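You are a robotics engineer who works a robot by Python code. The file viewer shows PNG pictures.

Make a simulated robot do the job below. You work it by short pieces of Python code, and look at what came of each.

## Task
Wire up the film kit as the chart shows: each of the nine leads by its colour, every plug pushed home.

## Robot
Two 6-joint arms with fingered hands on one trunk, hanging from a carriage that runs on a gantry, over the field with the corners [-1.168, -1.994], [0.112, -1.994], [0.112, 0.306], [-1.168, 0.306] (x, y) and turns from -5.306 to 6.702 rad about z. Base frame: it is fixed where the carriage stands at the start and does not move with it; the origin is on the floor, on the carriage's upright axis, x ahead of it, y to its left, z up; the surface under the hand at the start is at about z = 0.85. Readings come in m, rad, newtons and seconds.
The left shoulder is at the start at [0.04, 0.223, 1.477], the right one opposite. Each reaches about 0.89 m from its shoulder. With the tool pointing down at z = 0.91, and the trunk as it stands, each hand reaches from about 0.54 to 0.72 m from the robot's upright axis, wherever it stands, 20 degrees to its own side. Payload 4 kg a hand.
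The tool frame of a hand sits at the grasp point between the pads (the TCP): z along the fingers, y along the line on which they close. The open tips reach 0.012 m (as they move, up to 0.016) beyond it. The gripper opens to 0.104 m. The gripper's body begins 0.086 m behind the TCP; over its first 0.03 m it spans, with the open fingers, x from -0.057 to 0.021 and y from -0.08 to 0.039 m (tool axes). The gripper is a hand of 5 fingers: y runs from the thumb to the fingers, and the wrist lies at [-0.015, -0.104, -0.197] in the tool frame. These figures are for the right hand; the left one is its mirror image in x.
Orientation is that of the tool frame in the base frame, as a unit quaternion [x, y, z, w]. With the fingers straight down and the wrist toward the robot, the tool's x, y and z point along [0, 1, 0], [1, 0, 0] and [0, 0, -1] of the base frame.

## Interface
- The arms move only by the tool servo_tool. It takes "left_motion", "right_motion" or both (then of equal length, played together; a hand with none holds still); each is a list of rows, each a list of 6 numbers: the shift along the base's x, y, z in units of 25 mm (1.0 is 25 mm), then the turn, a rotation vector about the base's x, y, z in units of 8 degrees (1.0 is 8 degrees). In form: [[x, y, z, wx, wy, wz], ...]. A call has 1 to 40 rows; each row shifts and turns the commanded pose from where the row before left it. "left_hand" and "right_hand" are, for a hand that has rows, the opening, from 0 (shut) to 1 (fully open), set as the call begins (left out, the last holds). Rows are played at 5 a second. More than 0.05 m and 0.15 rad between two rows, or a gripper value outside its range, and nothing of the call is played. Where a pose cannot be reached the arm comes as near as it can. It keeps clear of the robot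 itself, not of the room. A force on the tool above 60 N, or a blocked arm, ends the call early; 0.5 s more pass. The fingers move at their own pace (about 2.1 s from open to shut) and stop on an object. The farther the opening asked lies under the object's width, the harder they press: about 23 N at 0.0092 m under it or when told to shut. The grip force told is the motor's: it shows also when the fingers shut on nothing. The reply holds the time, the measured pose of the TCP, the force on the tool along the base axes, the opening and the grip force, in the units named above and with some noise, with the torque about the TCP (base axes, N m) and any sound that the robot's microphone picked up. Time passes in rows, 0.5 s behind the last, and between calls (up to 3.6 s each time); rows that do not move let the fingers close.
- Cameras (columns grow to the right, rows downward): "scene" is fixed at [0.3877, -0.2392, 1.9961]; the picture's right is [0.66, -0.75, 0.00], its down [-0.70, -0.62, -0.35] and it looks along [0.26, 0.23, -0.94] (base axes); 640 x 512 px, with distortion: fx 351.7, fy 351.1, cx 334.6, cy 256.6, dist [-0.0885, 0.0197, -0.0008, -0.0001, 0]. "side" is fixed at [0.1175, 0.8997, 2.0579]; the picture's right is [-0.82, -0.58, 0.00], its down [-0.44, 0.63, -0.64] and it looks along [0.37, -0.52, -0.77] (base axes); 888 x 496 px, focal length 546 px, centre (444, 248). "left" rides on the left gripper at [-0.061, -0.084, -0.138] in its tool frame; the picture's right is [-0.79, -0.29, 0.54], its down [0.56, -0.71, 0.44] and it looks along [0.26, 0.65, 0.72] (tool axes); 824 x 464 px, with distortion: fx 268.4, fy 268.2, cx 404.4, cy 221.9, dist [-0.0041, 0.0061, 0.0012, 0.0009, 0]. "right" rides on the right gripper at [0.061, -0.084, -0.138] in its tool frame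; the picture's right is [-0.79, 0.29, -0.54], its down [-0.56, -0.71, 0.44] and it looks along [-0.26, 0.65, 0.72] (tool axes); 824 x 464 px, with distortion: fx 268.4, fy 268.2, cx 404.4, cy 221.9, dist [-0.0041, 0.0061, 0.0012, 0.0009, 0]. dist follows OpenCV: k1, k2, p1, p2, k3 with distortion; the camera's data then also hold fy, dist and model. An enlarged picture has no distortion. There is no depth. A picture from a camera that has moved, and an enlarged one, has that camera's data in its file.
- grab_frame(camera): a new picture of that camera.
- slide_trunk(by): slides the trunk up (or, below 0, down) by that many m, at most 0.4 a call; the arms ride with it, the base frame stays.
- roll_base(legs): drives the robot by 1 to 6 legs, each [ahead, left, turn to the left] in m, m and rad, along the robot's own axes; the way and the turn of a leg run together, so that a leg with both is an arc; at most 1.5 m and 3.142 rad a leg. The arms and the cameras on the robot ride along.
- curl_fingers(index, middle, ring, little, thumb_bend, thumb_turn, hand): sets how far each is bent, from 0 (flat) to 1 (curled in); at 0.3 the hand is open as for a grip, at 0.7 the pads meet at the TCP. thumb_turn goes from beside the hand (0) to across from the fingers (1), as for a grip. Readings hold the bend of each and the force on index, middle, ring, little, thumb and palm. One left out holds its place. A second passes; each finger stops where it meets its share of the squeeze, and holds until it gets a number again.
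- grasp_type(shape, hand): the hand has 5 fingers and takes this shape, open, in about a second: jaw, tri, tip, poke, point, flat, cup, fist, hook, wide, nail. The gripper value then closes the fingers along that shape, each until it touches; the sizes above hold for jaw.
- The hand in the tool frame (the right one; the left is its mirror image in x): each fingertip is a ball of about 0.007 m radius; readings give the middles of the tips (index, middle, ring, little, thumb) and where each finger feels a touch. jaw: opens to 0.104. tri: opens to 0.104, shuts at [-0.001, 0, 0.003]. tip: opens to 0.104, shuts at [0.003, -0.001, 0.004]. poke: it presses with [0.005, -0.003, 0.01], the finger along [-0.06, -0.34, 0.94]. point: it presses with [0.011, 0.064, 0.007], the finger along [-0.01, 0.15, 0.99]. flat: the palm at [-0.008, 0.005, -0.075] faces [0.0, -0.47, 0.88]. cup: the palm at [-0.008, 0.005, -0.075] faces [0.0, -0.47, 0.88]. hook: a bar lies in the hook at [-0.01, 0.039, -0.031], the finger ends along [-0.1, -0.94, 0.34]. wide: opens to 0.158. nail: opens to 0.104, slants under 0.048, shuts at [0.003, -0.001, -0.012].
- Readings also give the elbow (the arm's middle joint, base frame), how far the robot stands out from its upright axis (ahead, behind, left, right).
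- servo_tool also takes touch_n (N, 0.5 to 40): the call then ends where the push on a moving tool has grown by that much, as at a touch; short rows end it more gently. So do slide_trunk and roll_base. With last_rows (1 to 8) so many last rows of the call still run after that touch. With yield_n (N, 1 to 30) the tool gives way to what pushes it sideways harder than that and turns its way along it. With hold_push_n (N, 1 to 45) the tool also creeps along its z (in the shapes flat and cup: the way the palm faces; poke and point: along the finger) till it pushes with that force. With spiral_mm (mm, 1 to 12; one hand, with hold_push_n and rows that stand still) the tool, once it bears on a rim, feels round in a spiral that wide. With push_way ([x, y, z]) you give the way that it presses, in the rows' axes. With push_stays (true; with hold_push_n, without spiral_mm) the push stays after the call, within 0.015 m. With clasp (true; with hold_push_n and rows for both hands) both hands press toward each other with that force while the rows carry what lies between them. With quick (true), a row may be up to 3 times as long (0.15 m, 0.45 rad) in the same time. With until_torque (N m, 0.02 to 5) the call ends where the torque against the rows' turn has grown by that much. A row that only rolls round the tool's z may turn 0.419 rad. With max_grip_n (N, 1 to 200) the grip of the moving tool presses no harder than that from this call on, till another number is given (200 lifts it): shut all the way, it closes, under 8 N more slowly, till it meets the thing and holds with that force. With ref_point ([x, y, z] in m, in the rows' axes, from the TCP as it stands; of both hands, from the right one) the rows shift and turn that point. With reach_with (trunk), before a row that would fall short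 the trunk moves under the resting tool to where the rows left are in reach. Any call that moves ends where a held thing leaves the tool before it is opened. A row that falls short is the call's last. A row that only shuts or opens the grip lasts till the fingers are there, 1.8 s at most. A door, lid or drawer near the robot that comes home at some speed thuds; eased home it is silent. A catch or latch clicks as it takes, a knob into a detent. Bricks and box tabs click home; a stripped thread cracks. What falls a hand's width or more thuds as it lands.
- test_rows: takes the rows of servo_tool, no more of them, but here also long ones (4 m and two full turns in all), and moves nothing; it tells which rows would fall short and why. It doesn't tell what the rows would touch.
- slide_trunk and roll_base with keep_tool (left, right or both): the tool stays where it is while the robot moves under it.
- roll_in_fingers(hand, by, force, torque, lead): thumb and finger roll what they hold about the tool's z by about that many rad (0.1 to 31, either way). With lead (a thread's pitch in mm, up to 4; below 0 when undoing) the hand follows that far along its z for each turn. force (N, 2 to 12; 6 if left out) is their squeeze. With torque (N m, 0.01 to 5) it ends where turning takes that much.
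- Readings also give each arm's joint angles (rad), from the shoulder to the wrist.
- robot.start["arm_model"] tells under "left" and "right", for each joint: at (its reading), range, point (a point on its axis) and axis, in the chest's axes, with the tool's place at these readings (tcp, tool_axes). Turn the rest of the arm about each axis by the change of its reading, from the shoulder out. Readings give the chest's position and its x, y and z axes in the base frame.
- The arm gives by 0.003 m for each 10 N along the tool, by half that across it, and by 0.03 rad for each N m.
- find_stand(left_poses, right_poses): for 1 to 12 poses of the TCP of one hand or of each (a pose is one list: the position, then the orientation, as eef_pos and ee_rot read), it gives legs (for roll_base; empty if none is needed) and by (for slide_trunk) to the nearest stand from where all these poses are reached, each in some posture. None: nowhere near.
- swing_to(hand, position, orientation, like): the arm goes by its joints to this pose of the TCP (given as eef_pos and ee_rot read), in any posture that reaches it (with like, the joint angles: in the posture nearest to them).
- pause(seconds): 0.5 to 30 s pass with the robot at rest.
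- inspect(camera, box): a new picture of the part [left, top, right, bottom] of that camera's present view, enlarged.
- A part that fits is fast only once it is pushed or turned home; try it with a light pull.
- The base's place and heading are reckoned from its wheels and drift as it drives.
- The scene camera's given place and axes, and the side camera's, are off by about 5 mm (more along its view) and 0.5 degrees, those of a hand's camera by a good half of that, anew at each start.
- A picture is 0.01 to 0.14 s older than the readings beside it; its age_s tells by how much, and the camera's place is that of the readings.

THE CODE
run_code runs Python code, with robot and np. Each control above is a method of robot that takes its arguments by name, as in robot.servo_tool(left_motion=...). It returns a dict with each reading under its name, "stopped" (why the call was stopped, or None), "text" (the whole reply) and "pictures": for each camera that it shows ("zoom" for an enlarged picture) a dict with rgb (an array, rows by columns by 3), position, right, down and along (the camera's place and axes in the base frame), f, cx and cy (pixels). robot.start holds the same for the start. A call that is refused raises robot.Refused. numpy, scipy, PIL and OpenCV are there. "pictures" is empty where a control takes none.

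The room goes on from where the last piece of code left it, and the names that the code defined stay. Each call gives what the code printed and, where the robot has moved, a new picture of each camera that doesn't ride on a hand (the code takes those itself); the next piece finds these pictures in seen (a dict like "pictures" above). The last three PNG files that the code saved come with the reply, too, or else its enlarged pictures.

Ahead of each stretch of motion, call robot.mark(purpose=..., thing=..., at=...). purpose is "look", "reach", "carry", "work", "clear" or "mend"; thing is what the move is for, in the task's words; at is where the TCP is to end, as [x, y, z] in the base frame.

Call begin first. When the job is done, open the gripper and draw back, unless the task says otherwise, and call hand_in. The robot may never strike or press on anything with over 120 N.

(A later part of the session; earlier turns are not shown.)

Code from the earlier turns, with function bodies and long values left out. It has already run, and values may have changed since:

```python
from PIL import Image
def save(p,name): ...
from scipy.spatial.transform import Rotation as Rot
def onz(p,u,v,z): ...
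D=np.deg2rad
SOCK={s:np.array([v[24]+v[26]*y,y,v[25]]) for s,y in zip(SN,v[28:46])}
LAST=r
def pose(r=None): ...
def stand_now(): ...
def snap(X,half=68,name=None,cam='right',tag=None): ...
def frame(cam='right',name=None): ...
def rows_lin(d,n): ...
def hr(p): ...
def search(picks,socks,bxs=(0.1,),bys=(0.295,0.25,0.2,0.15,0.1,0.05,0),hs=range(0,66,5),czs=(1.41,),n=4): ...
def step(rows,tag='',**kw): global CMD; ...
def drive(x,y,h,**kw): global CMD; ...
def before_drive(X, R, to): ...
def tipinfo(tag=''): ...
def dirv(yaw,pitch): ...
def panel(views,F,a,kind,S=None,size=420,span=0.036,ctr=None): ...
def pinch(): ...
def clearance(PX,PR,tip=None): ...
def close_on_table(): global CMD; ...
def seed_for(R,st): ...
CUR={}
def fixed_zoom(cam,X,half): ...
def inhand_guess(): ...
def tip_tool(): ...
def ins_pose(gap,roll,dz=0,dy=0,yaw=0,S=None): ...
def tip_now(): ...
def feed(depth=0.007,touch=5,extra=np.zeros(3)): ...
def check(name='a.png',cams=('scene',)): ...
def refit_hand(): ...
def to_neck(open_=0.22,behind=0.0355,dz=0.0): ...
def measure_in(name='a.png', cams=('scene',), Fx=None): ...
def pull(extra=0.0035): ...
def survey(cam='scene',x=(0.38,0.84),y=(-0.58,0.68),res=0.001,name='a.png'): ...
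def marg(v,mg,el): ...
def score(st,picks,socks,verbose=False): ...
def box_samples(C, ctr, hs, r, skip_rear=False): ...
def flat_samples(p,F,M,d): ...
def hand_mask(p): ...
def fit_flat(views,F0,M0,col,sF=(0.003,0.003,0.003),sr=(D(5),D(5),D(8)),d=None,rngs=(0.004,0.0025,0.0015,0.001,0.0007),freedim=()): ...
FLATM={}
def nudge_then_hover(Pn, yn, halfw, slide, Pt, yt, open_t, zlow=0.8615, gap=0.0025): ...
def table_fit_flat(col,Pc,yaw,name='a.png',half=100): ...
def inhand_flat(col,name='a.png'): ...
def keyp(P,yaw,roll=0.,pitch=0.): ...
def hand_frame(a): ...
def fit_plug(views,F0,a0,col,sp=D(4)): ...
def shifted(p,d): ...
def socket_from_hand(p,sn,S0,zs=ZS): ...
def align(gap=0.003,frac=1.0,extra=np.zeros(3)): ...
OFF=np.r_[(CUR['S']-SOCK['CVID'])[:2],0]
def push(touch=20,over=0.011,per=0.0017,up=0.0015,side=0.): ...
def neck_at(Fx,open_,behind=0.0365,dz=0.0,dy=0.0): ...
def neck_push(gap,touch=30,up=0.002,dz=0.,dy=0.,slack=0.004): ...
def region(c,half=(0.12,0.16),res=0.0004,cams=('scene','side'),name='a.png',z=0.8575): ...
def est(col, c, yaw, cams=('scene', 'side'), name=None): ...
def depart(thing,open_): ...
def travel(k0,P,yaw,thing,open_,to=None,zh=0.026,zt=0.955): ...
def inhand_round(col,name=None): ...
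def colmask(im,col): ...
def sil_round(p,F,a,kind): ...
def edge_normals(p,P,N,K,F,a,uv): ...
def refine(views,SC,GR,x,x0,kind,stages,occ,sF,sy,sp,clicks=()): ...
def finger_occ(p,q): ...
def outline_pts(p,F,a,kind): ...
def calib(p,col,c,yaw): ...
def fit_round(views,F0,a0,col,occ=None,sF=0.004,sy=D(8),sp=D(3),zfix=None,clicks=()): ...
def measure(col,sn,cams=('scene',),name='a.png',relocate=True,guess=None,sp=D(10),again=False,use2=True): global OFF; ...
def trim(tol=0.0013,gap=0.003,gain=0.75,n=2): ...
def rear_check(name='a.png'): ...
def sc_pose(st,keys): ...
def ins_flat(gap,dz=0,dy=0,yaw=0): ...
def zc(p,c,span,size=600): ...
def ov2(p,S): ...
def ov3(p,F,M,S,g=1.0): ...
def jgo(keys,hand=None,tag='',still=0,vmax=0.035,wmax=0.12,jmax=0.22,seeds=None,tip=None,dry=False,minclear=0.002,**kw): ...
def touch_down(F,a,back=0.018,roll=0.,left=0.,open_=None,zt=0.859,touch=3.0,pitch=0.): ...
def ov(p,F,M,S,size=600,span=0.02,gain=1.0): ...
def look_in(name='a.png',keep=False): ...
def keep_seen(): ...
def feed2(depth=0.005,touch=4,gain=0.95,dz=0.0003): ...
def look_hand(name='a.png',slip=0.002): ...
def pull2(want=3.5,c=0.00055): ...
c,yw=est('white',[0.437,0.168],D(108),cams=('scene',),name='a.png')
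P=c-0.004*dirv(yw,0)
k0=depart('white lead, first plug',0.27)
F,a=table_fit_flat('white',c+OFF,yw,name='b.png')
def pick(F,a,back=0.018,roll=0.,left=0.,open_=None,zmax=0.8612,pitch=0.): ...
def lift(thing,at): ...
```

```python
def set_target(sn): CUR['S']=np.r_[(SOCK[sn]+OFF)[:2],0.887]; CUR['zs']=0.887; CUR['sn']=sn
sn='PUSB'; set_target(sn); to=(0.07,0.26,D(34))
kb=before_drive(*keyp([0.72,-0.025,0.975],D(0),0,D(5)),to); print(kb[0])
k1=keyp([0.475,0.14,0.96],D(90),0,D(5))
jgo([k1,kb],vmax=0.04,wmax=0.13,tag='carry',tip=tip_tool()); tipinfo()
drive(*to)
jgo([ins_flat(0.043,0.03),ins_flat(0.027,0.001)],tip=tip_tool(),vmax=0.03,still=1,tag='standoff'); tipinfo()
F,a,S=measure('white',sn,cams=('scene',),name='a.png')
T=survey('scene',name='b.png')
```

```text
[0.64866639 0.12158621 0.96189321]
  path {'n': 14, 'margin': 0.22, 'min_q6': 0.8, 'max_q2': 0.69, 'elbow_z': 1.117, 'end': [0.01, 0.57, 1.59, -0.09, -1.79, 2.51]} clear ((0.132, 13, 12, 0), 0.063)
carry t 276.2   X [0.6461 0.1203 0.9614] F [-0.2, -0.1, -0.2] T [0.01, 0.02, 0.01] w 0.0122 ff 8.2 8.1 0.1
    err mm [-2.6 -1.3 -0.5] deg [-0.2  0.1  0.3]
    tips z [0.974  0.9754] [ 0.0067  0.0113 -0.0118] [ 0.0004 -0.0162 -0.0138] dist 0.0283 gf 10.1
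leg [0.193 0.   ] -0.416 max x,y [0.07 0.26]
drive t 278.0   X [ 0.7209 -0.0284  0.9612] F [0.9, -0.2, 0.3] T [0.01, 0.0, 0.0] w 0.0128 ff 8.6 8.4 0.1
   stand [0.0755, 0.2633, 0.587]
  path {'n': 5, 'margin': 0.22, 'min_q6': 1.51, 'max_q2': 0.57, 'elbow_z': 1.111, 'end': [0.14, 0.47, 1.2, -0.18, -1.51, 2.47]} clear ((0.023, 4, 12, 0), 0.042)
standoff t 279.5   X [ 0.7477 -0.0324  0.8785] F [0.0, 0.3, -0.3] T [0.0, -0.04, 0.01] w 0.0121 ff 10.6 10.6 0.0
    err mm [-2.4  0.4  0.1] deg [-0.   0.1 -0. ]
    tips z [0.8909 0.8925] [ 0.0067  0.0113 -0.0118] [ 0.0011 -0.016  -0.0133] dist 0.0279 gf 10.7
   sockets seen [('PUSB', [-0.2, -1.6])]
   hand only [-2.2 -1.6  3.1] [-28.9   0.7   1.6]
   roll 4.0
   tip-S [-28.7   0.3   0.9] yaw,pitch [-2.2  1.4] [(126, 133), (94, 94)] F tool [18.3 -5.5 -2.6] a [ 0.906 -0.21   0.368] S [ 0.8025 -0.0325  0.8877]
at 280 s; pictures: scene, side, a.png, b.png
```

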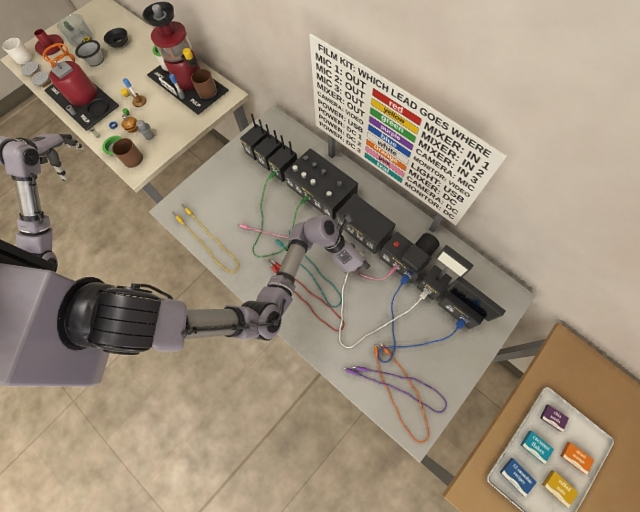

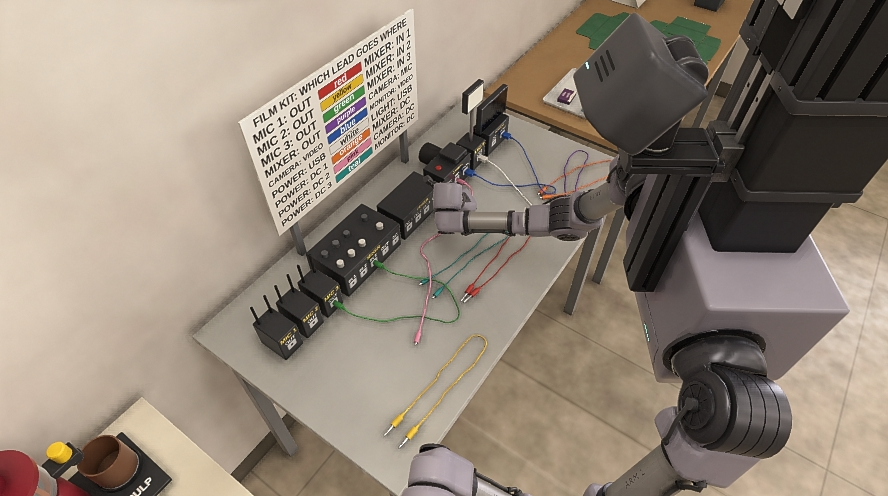

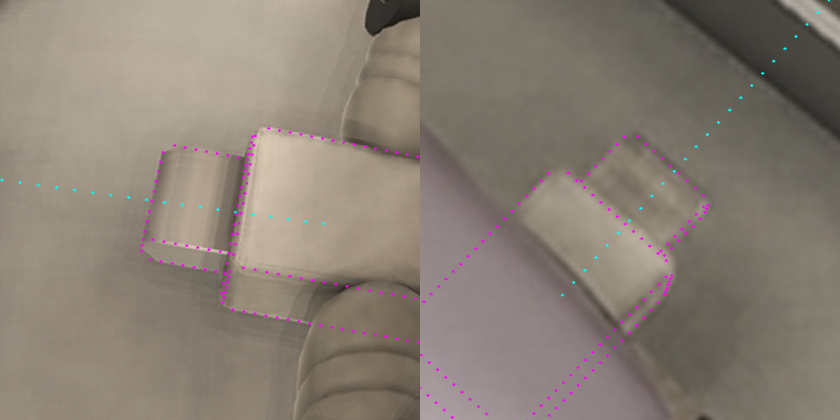

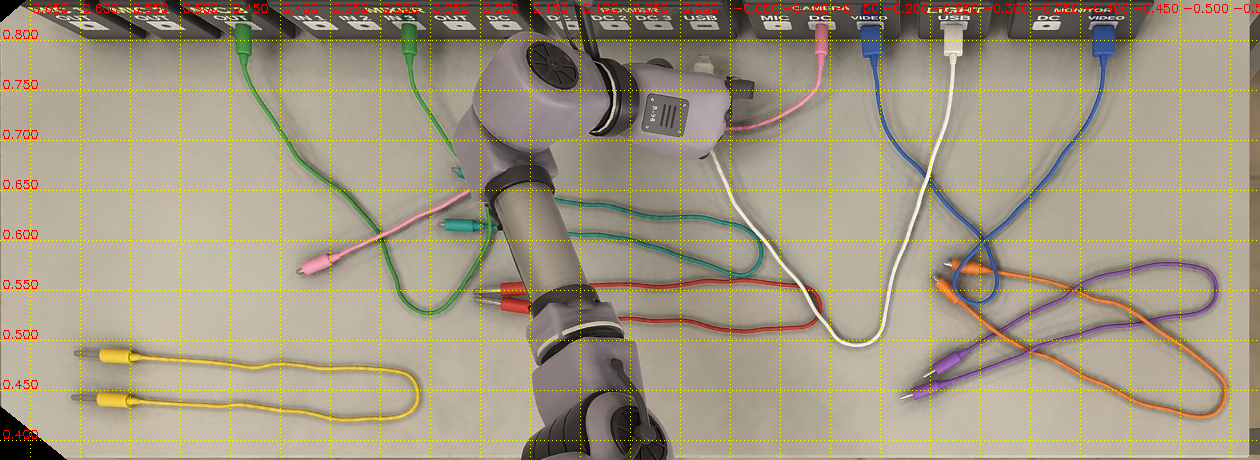

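```python
robot.mark(purpose='work',thing='white plug into POWER USB',at=[0.787,-0.032,0.879])
align(0.004); look_in(keep=True)
feed2(dz=0); look_in('b.png')
```

```text
align t 280.8   X [ 0.7742 -0.0348  0.8799] F [0.0, 0.4, -0.8] T [-0.01, -0.03, 0.03] w 0.0125 ff 9.3 9.3 0.1
    err mm [ 0.6 -0.2  1.6] deg [-0.2 -0.1  0. ]
    tip-S by reading [-2.  -0.4  1.6]
   seen tip-S [-2.2 -0.1  1.2] yaw, nose-up, roll [ 1.5  1.4 -0.9] [(119, 132), (62, 63)] reading [-2.  -0.4  1.6]
feed t 282.9   X [ 0.7799 -0.0341  0.8776] F [-3.1, -0.9, 0.2] T [-0.01, -0.09, 0.04] w 0.0124 ff 18.3 17.9 0.1
    tip-S by reading [ 3.5  0.6 -1.1]
   seen tip-S [ 2.8  0.  -0.5] yaw, nose-up, roll [-0.7  0.3 -2. ] [(115, 132), (61, 61)] reading [ 3.5  0.6 -1.1]
at 283 s; pictures: scene, side, a.png, b.png
```

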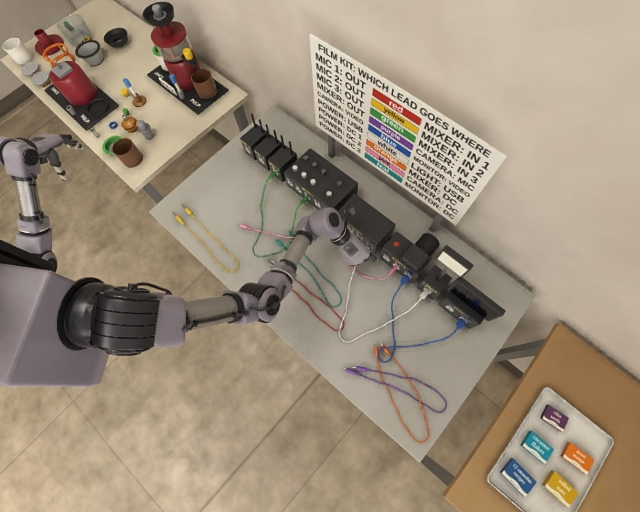

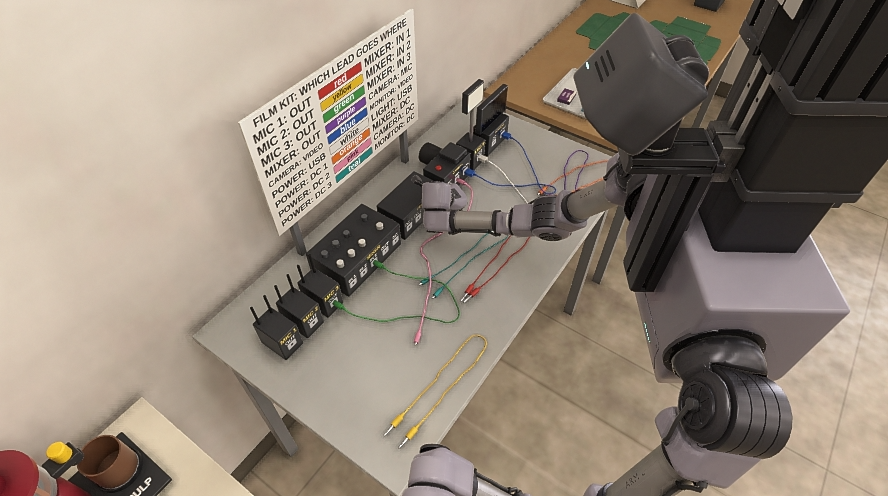

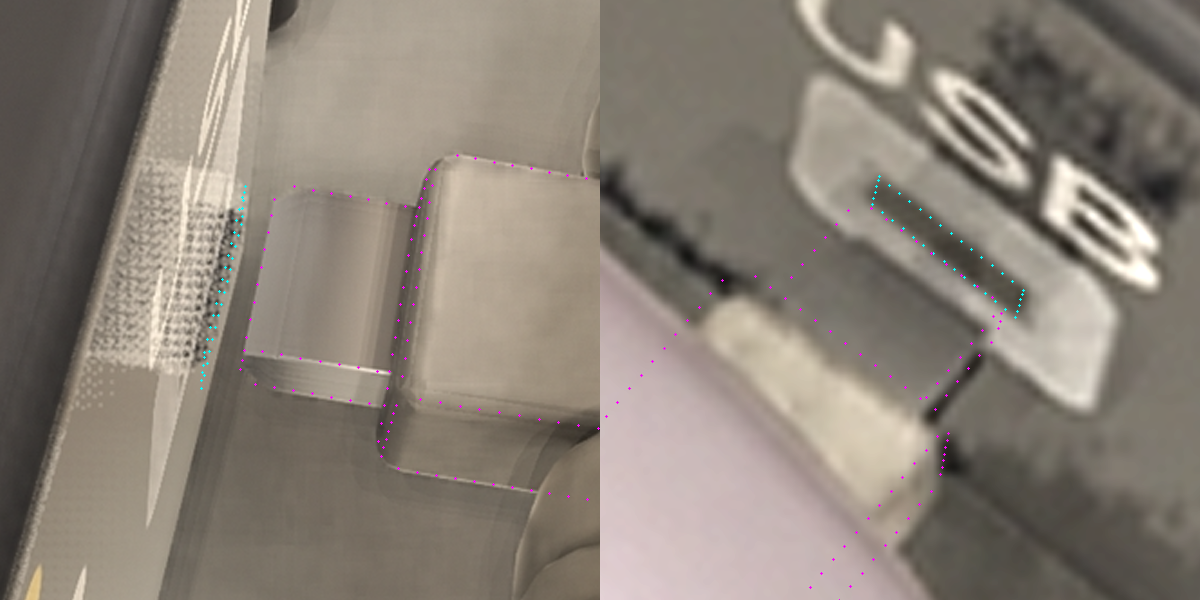

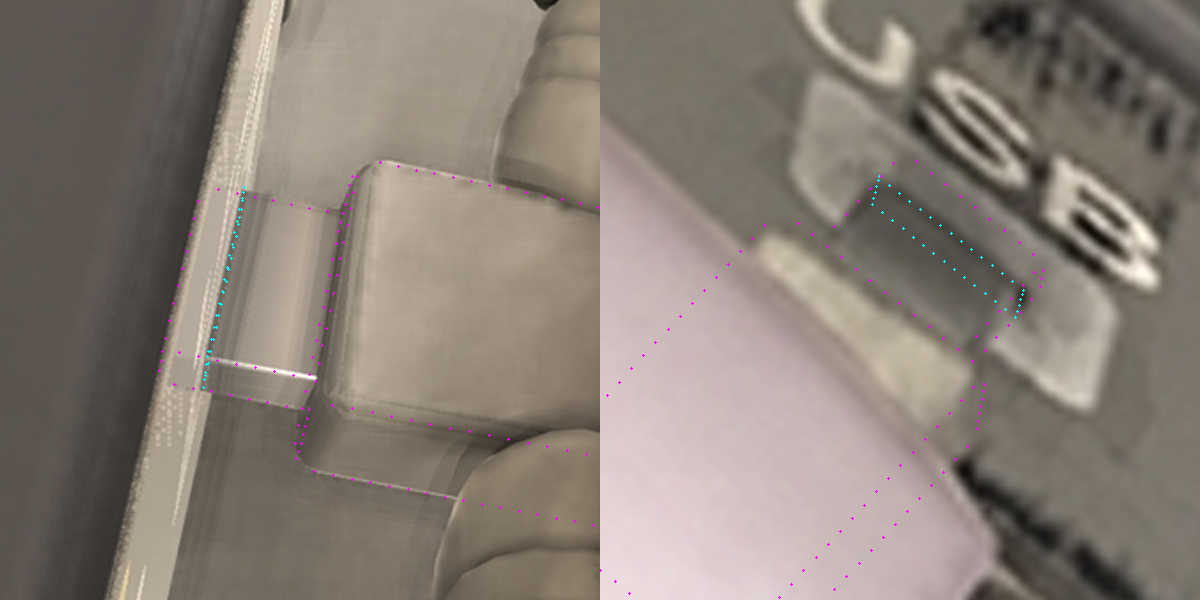

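```python
ok=push(touch=15,over=0.013,up=0.003,side=0.0005)
if ok: pull2()
look_hand('a.png'); print(ok)
T=region((0.60,0.22),(0.11,0.2),0.00045,name='b.png')
```

```text
push t 285.2 STOP stopped in row 8 (right hand): the force on the tool changed by as muc X [ 0.7835 -0.0357  0.8767] F [-5.7, -1.1, -1.1] T [0.08, -0.11, 0.01] w 0.0114 ff 19.4 18.6 0.1
    tips z [0.8909 0.8883] [ 0.0062  0.0113 -0.013 ] [-0.0023 -0.0143 -0.0132] dist 0.027 gf 23.4
    short of home by reading 2.4 off axis [-1.2 -2. ]
   front-S [-5.9 -0.3 -0.9] yaw, nose-up, roll [ 2.7  0.1 -2.4] [(83, 91)] pinch-S [-21.7  -1.3   1.9]
False
at 285 s; pictures: scene, side, a.png, b.png
```

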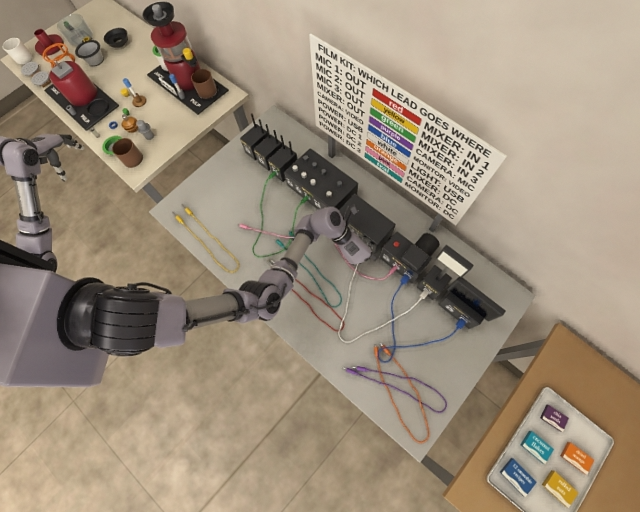

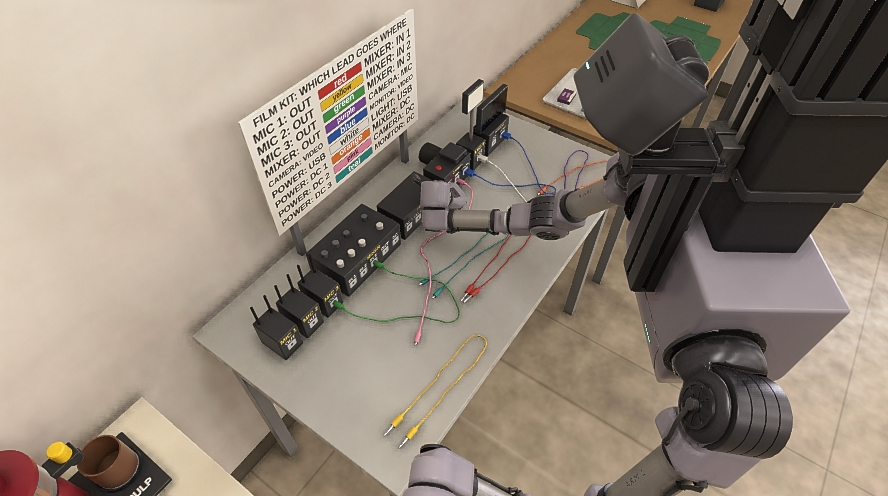

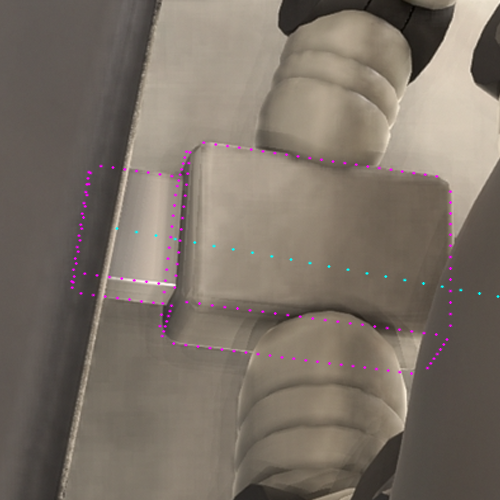

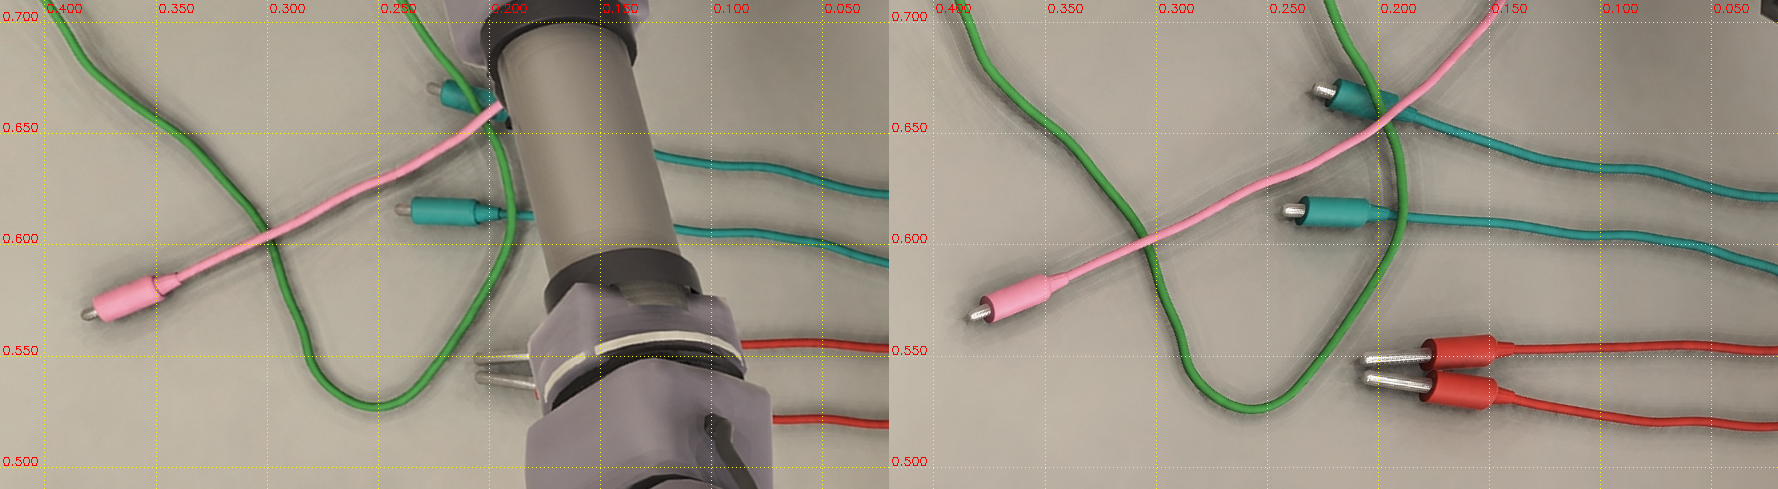

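```python
r0=[list(np.array([-0.0008,0.0016,0.0022])/0.025)+[0,0,-1.5/8],[0]*6]
rows=np.array(rows_lin([0.019,0,0],12)); rows[:6,2]+=0.003/6/0.025; rows[:6,1]+=0.001/6/0.025
r=step(r0+list(rows),'push',touch_n=13); tipinfo(); ok='snap' in r['text']
if ok: pull2()
look_hand('a.png'); print(ok)
```

```text
push t 287.9 STOP stopped in row 11 (right hand): the force on the tool changed by as mu X [ 0.7871 -0.0342  0.8808] F [-7.1, -0.8, -0.7] T [0.13, -0.09, -0.01] w 0.0112 ff 20.7 19.8 0.1
    tips z [0.8939 0.8921] [ 0.0067  0.0105 -0.0116] [-0.0043 -0.0154 -0.0135] dist 0.0282 gf 22.7
   front-S [-1.2  0.4  1.6] yaw, nose-up, roll [-0.6 -4.  -0.4] [(67, 78)] pinch-S [-18.2   1.3   5.3]
False
at 288 s; pictures: scene, side, a.png
```

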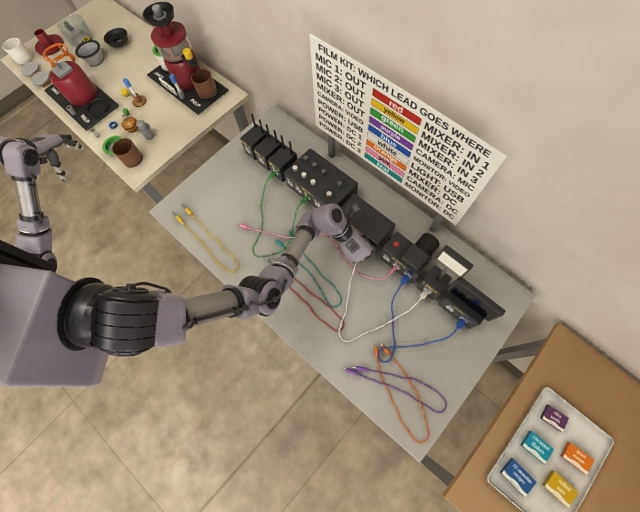

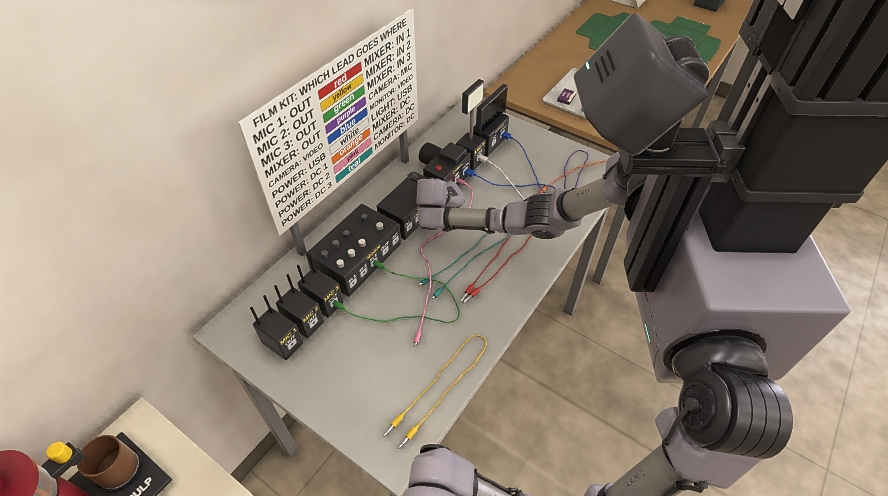

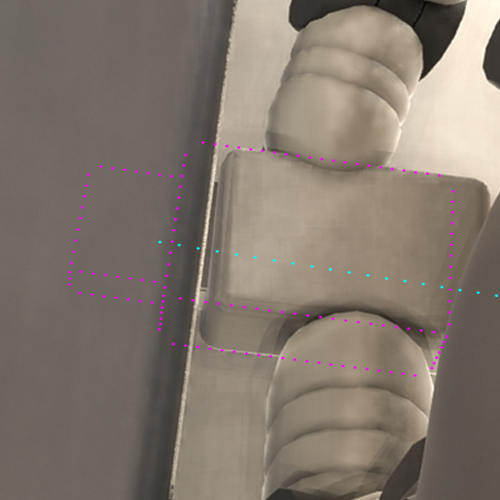

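```python
F,a=look_hand('a.png',slip=0.0062); check('b.png'); print(LAST['right_touch'])
```

```text
front-S [-4.4 -0.6 -0.1] yaw, nose-up, roll [-0.2 -4.5 -1. ] [(82, 88)] pinch-S [-18.2   1.3   5.3]
[[0.0049, 0.0066, -0.0099], None, None, None, [-0.0007, -0.0097, -0.0087]]
at 288 s; pictures: a.png, b.png
```

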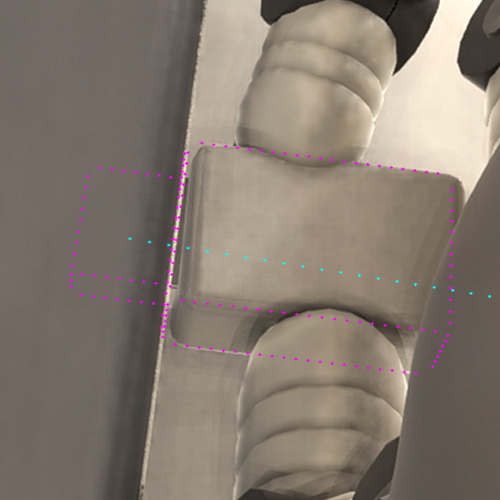

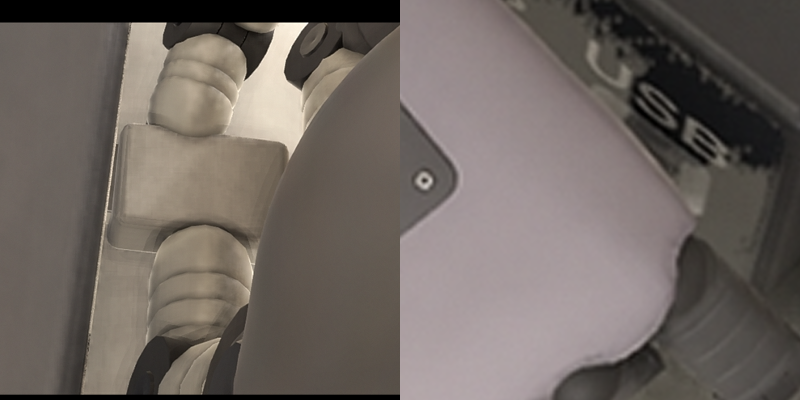

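```python
neck_at(S[0]-0.0052,0.26,dz=-0.002,dy=-0.0005)
print('pinch-S',np.round((pinch()-S)*1000,1))
frame(); A=hr(snap(S-[0.02,0,0],90,tag='in'))
F2,M2,info,_=fit_flat([A],S-[0.0052,0,0],np.eye(3),'white',sF=(0.003,0.0005,0.0005),sr=(D(2),D(3),D(3)),rngs=(0.002,0.0013,0.0009,0.0007)); FLATM.update(M=M2)
print(np.round((F2-S)*1000,1),np.round(np.rad2deg(Rot.from_matrix(M2).as_euler('ZYX'))*[1,-1,1],1),info)
Image.fromarray(panel([A],F2,M2[:,0],'usb',S,size=500,span=0.03,ctr=F2-0.014*M2[:,0])).save('a.png')
```

```text
back t 290.9   X [ 0.764  -0.0352  0.8793] F [-0.7, 0.6, 0.5] T [0.02, 0.01, 0.0] w 0.0288 ff 0.0 0.1 0.1
pinch-S [-39.3  -1.6   5. ]
[-4.   1.  -0.2] [ 1.1 -0.6  0.1] [(132, 136)]
at 291 s; pictures: scene, side, a.png
```

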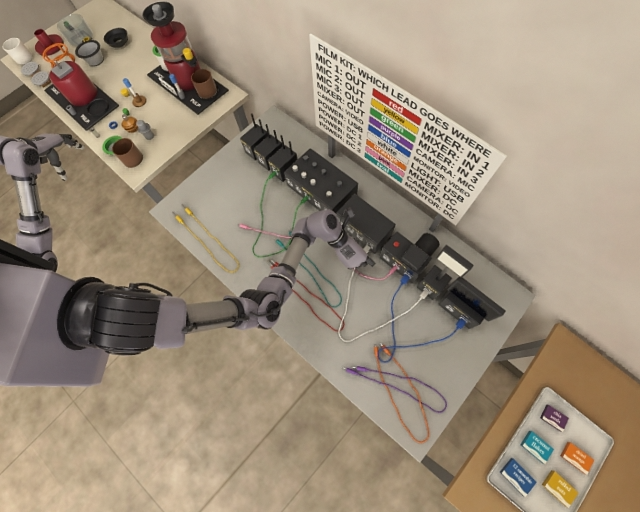

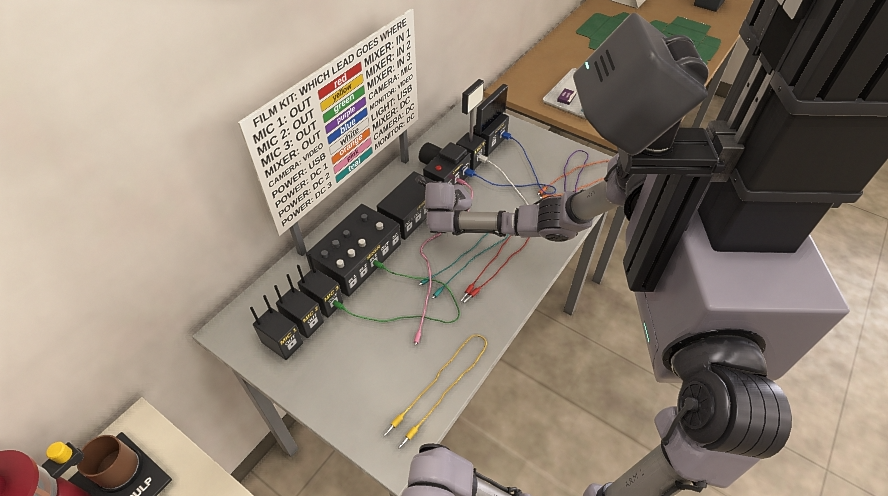

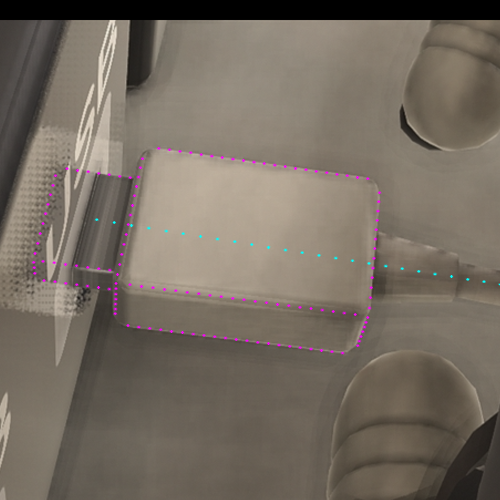

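```python
def neck_push(gap,touch=30,up=0.002,dz=0.,dy=0.,dx=0.,slack=0.004,side=0.):
    step(rows_lin([dx,dy,dz],1)+[[0]*6],'neck',right_hand=0.0,max_grip_n=200); tipinfo(); X0=pose()[0]; CUR['Xn']=X0; print('    pinch-S',np.round((pinch()-CUR['S'])*1000,1))
    d=gap+slack+0.013; n=int(np.ceil(d/0.0018)); rows=np.array(rows_lin([d,0,0],n)); k0=int(slack/0.0018); rows[k0:k0+5,2]+=up/5/0.025; rows[k0:k0+5,1]+=side/5/0.025
    r=step(rows,'push',touch_n=touch); print('   moved',np.round((pose()[0]-X0)*1000,1),'pinch-S',np.round((pinch()-CUR['S'])*1000,1)); return 'snap' in r['text'] or 'click' in r['text']
ok=neck_push(0.0045,touch=27,dz=-0.0025,dx=-0.0012,up=0.003,side=0.0005,slack=0.003)
if ok: pull2()
check('a.png'); print(ok)
```

```text
neck t 291.8   X [ 0.7612 -0.0345  0.8775] F [0.0, 0.2, 0.3] T [-0.04, -0.01, 0.02] w 0.0141 ff 0.0 0.2 0.1
    tips z [0.8914 0.8902] [ 0.0065  0.0109 -0.0126] [ 0.0006 -0.0164 -0.0132] dist 0.0279 gf 0.0
    pinch-S [-42.    0.8   3.1]
push t 294.4   X [ 0.768  -0.0354  0.8744] F [-23.6, -1.8, -0.1] T [0.02, -0.28, -0.11] w 0.002 ff 39.0 17.5 0.0
    ['heard: snap']
   moved [ 6.8 -0.9 -3.1] pinch-S [-35.9   0.6   0. ]
pull t 295.5   X [ 0.767  -0.0335  0.8756] F [-0.8, -1.6, -0.3] T [0.04, -0.01, -0.1] w 0.0015 ff 22.2 15.6 0.1
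    moved [-1.   1.9  1.2] mean F [-2.77, -1.22, 0.06]
True
at 296 s; pictures: scene, side, a.png
```

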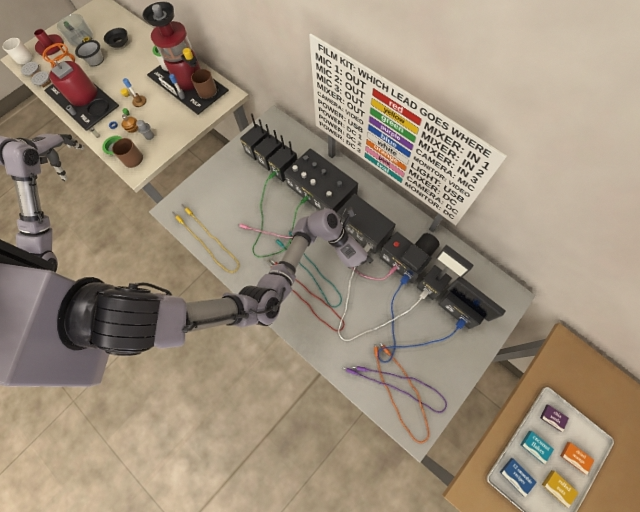

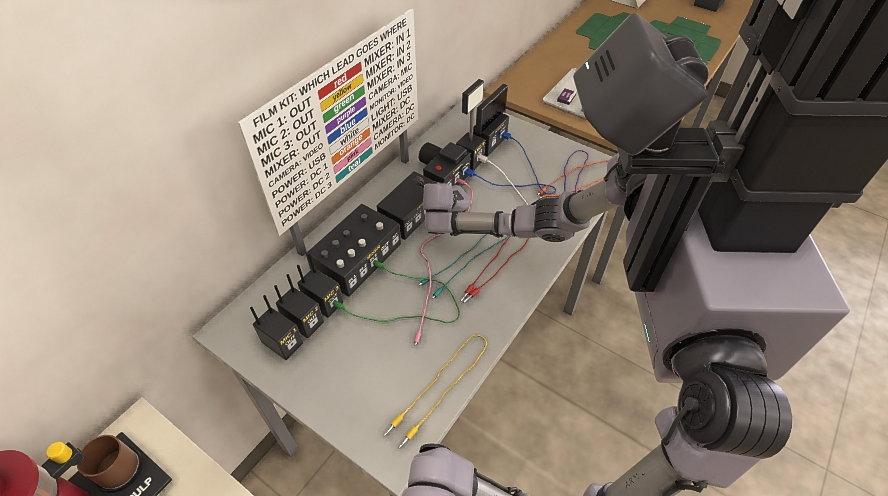

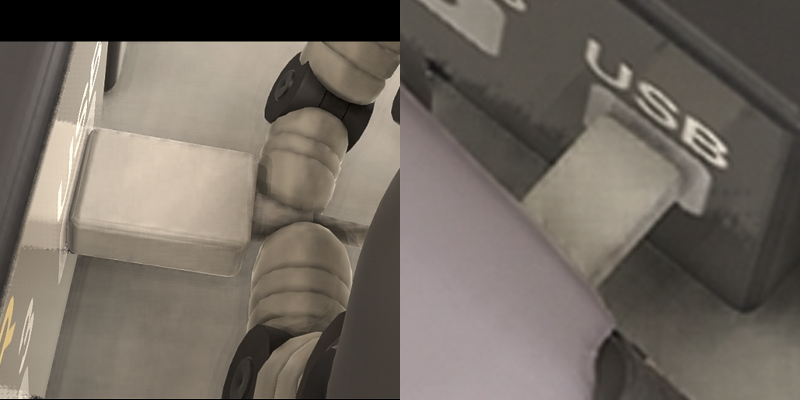

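```python
pull2(want=4)
pk=[(0.607,0.125,88),(0.605,0.02,88)]
print(score(stand_now(),pk,[],verbose=True))
print(search(pk,[],bxs=(0.075,0.03,0,-0.05),bys=(0.263,0.2,0.15,0.1),hs=range(25,66,5),n=12))
print(search([],[('MONDC',0)],bxs=(0.1,),bys=(0.15,0.1,0.05,0),hs=range(15,41,5),n=6))
T=region((0.62,0.06),(0.1,0.19),0.00045,name='b.png')
```

```text
pull t 296.7   X [ 0.7666 -0.0334  0.8773] F [3.1, -2.6, -0.3] T [0.06, 0.08, -0.1] w 0.0012 ff 20.0 14.6 0.0
    moved [-0.4  0.1  1.7] mean F [3.76, -2.66, 0.23]
pick [-0.4   0.36  1.76 -0.09 -0.78  1.3 ] 0.75 [ 0.22 -0.06  1.1 ]
pick [-0.46  0.47  1.98 -0.03 -0.96  1.36] 0.54 [ 0.23 -0.09  1.12]
pick [-0.62  0.66  1.7  -0.02 -0.54  1.57] 0.53 [ 0.24 -0.15  1.17]
pick [-0.82  0.93  1.89 -0.09 -0.61  1.92] 0.33 [ 0.28 -0.2   1.25]
0.14399138336997497
[(0.42, (0, 0.1, 40, 1.41)), (0.4, (0.03, 0.1, 45, 1.41)), (0.4, (-0.05, 0.1, 40, 1.41)), (0.39, (0.03, 0.15, 35, 1.41)), (0.39, (0, 0.15, 35, 1.41)), (0.39, (0, 0.1, 45, 1.41)), (0.38, (0.075, 0.1, 50, 1.41)), (0.38, (-0.05, 0.2, 25, 1.41)), (0.37, (0.075, 0.1, 45, 1.41)), (0.37, (0.03, 0.1, 50, 1.41)), (0.37, (-0.05, 0.15, 35, 1.41)), (0.37, (-0.05, 0.15, 30, 1.41))]
[(0.5, (0.1, 0.05, 30, 1.41)), (0.48, (0.1, 0.1, 30, 1.41)), (0.46, (0.1, 0.05, 25, 1.41)), (0.44, (0.1, 0, 25, 1.41)), (0.42, (0.1, 0, 30, 1.41)), (0.41, (0.1, 0, 35, 1.41))]
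at 297 s; pictures: scene, side, b.png
```

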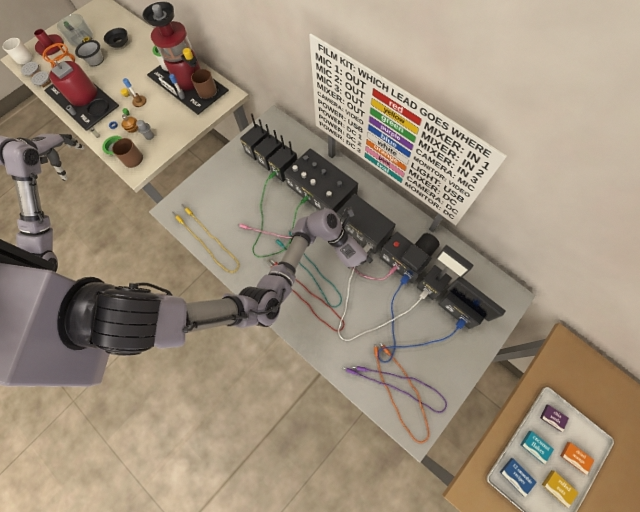

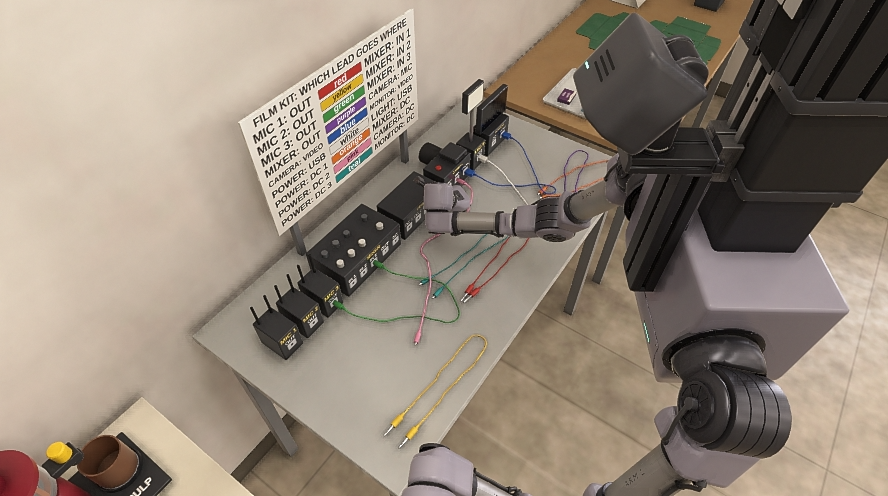

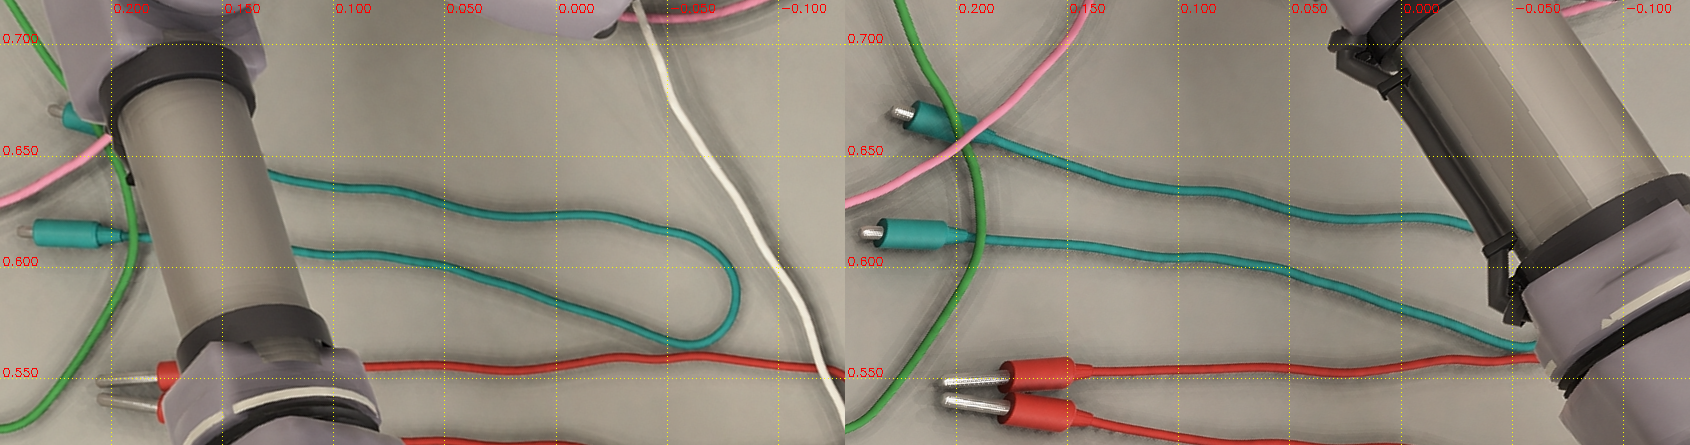

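```python
k0=depart('white lead',0.17)
travel(k0,np.array([0.6068,0.118]),D(84),'teal lead, cord',0.15)
frame(); p=hr(snap(np.array([0.607,0.14,0.851]),130,tag='teal cord'))
m=colmask(p['rgb'],'teal'); vs,us=np.nonzero(m); Pw=np.array([onz(p,u,v,0.8505) for u,v in zip(us[::7],vs[::7])])
sel=Pw[(np.abs(Pw[:,0]-0.609)<0.012)&(Pw[:,1]>0.11)&(Pw[:,1]<0.165)]; co=np.polyfit(sel[:,1],sel[:,0],1); print(len(sel),sel[:,1].min(),co,np.polyval(co,0.118)); save(p,'a.png')
```

```text
open t 298.9   X [ 0.7667 -0.0333  0.8773] F [-0.5, 0.5, 0.5] T [-0.01, 0.01, 0.02] w 0.0192 ff 0.0 0.1 0.0
  path {'n': 16, 'margin': 0.31, 'min_q6': 0.89, 'max_q2': 0.53, 'elbow_z': 1.1, 'end': [-0.44, 0.41, 1.86, -0.11, -0.89, 1.41]} clear ((0.027, 0, 2, 0), 0.041)
hover t 302.4   X [0.6106 0.1161 0.8728] F [0.3, 1.4, -0.3] T [0.03, -0.01, 0.01] w 0.0145 ff 0.1 0.0 0.1
    err mm [0.1 0.5 0.9] deg [ 0.3 -0.4  0.2]
    tips z [0.8853 0.8864] [ 0.007   0.014  -0.0116] [ 0.0012 -0.016  -0.0131] dist 0.0306 gf 0.1
573 0.12083320888313319 [0.10004427 0.59534013] 0.6071453535697011
at 302 s; pictures: scene, side, a.png
```

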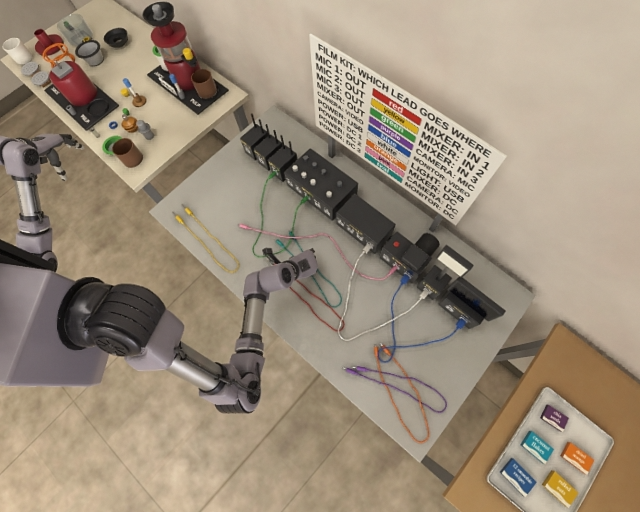

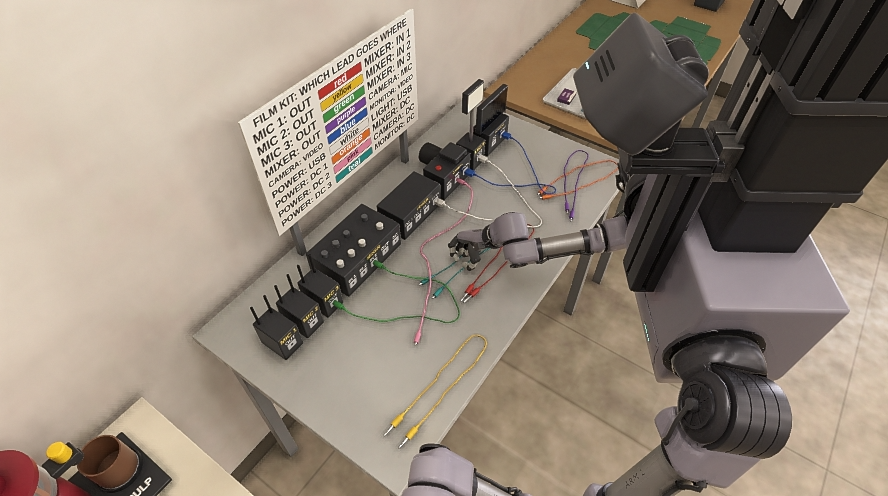

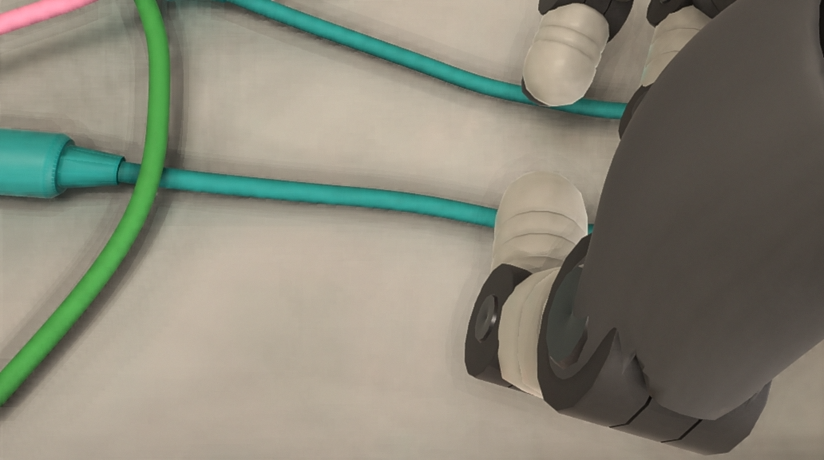

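```python
a=dirv(D(84),0); Fc=np.array([0.6068,0.118,0.8505])
d=touch_down(Fc,a,0.0,left=-0.001)
assert pinch()[2]<0.861
close_on_table()
robot.mark(purpose='work',thing='draw the teal plug from under the green cord',at=[0.605,0.02,0.855])
step(rows_lin([0,0,0.012],2)+rows_lin(-0.045*a+[0,0,0.026],4),'draw'); tipinfo()
frame(); p=hr(snap(pinch()+0.06*a-[0,0,0.03],170,tag='teal cord')); save(p,'a.png')
p=fixed_zoom('side',[0.61,0.15,0.87],74); save(p,'b.png')
```

```text
touch t 305.6 STOP stopped in row 14 (right hand): the force on the tool changed by as mu X [0.6111 0.1184 0.8463] F [-0.3, 1.0, 0.5] T [0.01, -0.02, -0.02] w 0.0147 ff 0.1 0.6 0.1
    tips z [0.8588 0.8599] [ 0.007   0.014  -0.0116] [ 0.0012 -0.016  -0.0131] dist 0.0306 gf 0.0
    [None, None, None, None, [-0.005, -0.0099, -0.006]]
    index, thumb vs plug front [array([ -0.6, -19.1,   8.3]), array([ 1.5, 11.4,  9.4])]
close t 307.9   X [0.6135 0.1193 0.845 ] F [0.2, 1.0, 1.7] T [-0.04, -0.01, 0.01] w 0.0 ff 0.0 1.9 0.1
    tips z [0.8568 0.8583] [ 0.0055  0.0036 -0.0108] [ 0.0011 -0.0091 -0.0133] dist 0.0137 gf 5.3
draw t 309.6   X [0.6087 0.0757 0.8819] F [1.0, 0.0, -0.1] T [0.01, 0.01, -0.01] w 0.0 ff 0.0 0.0 0.0
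    tips z [0.8937 0.8952] [ 0.0055  0.0036 -0.0108] [ 0.0011 -0.0091 -0.0133] dist 0.0137 gf 2.9
at 310 s; pictures: scene, side, a.png, b.png
```

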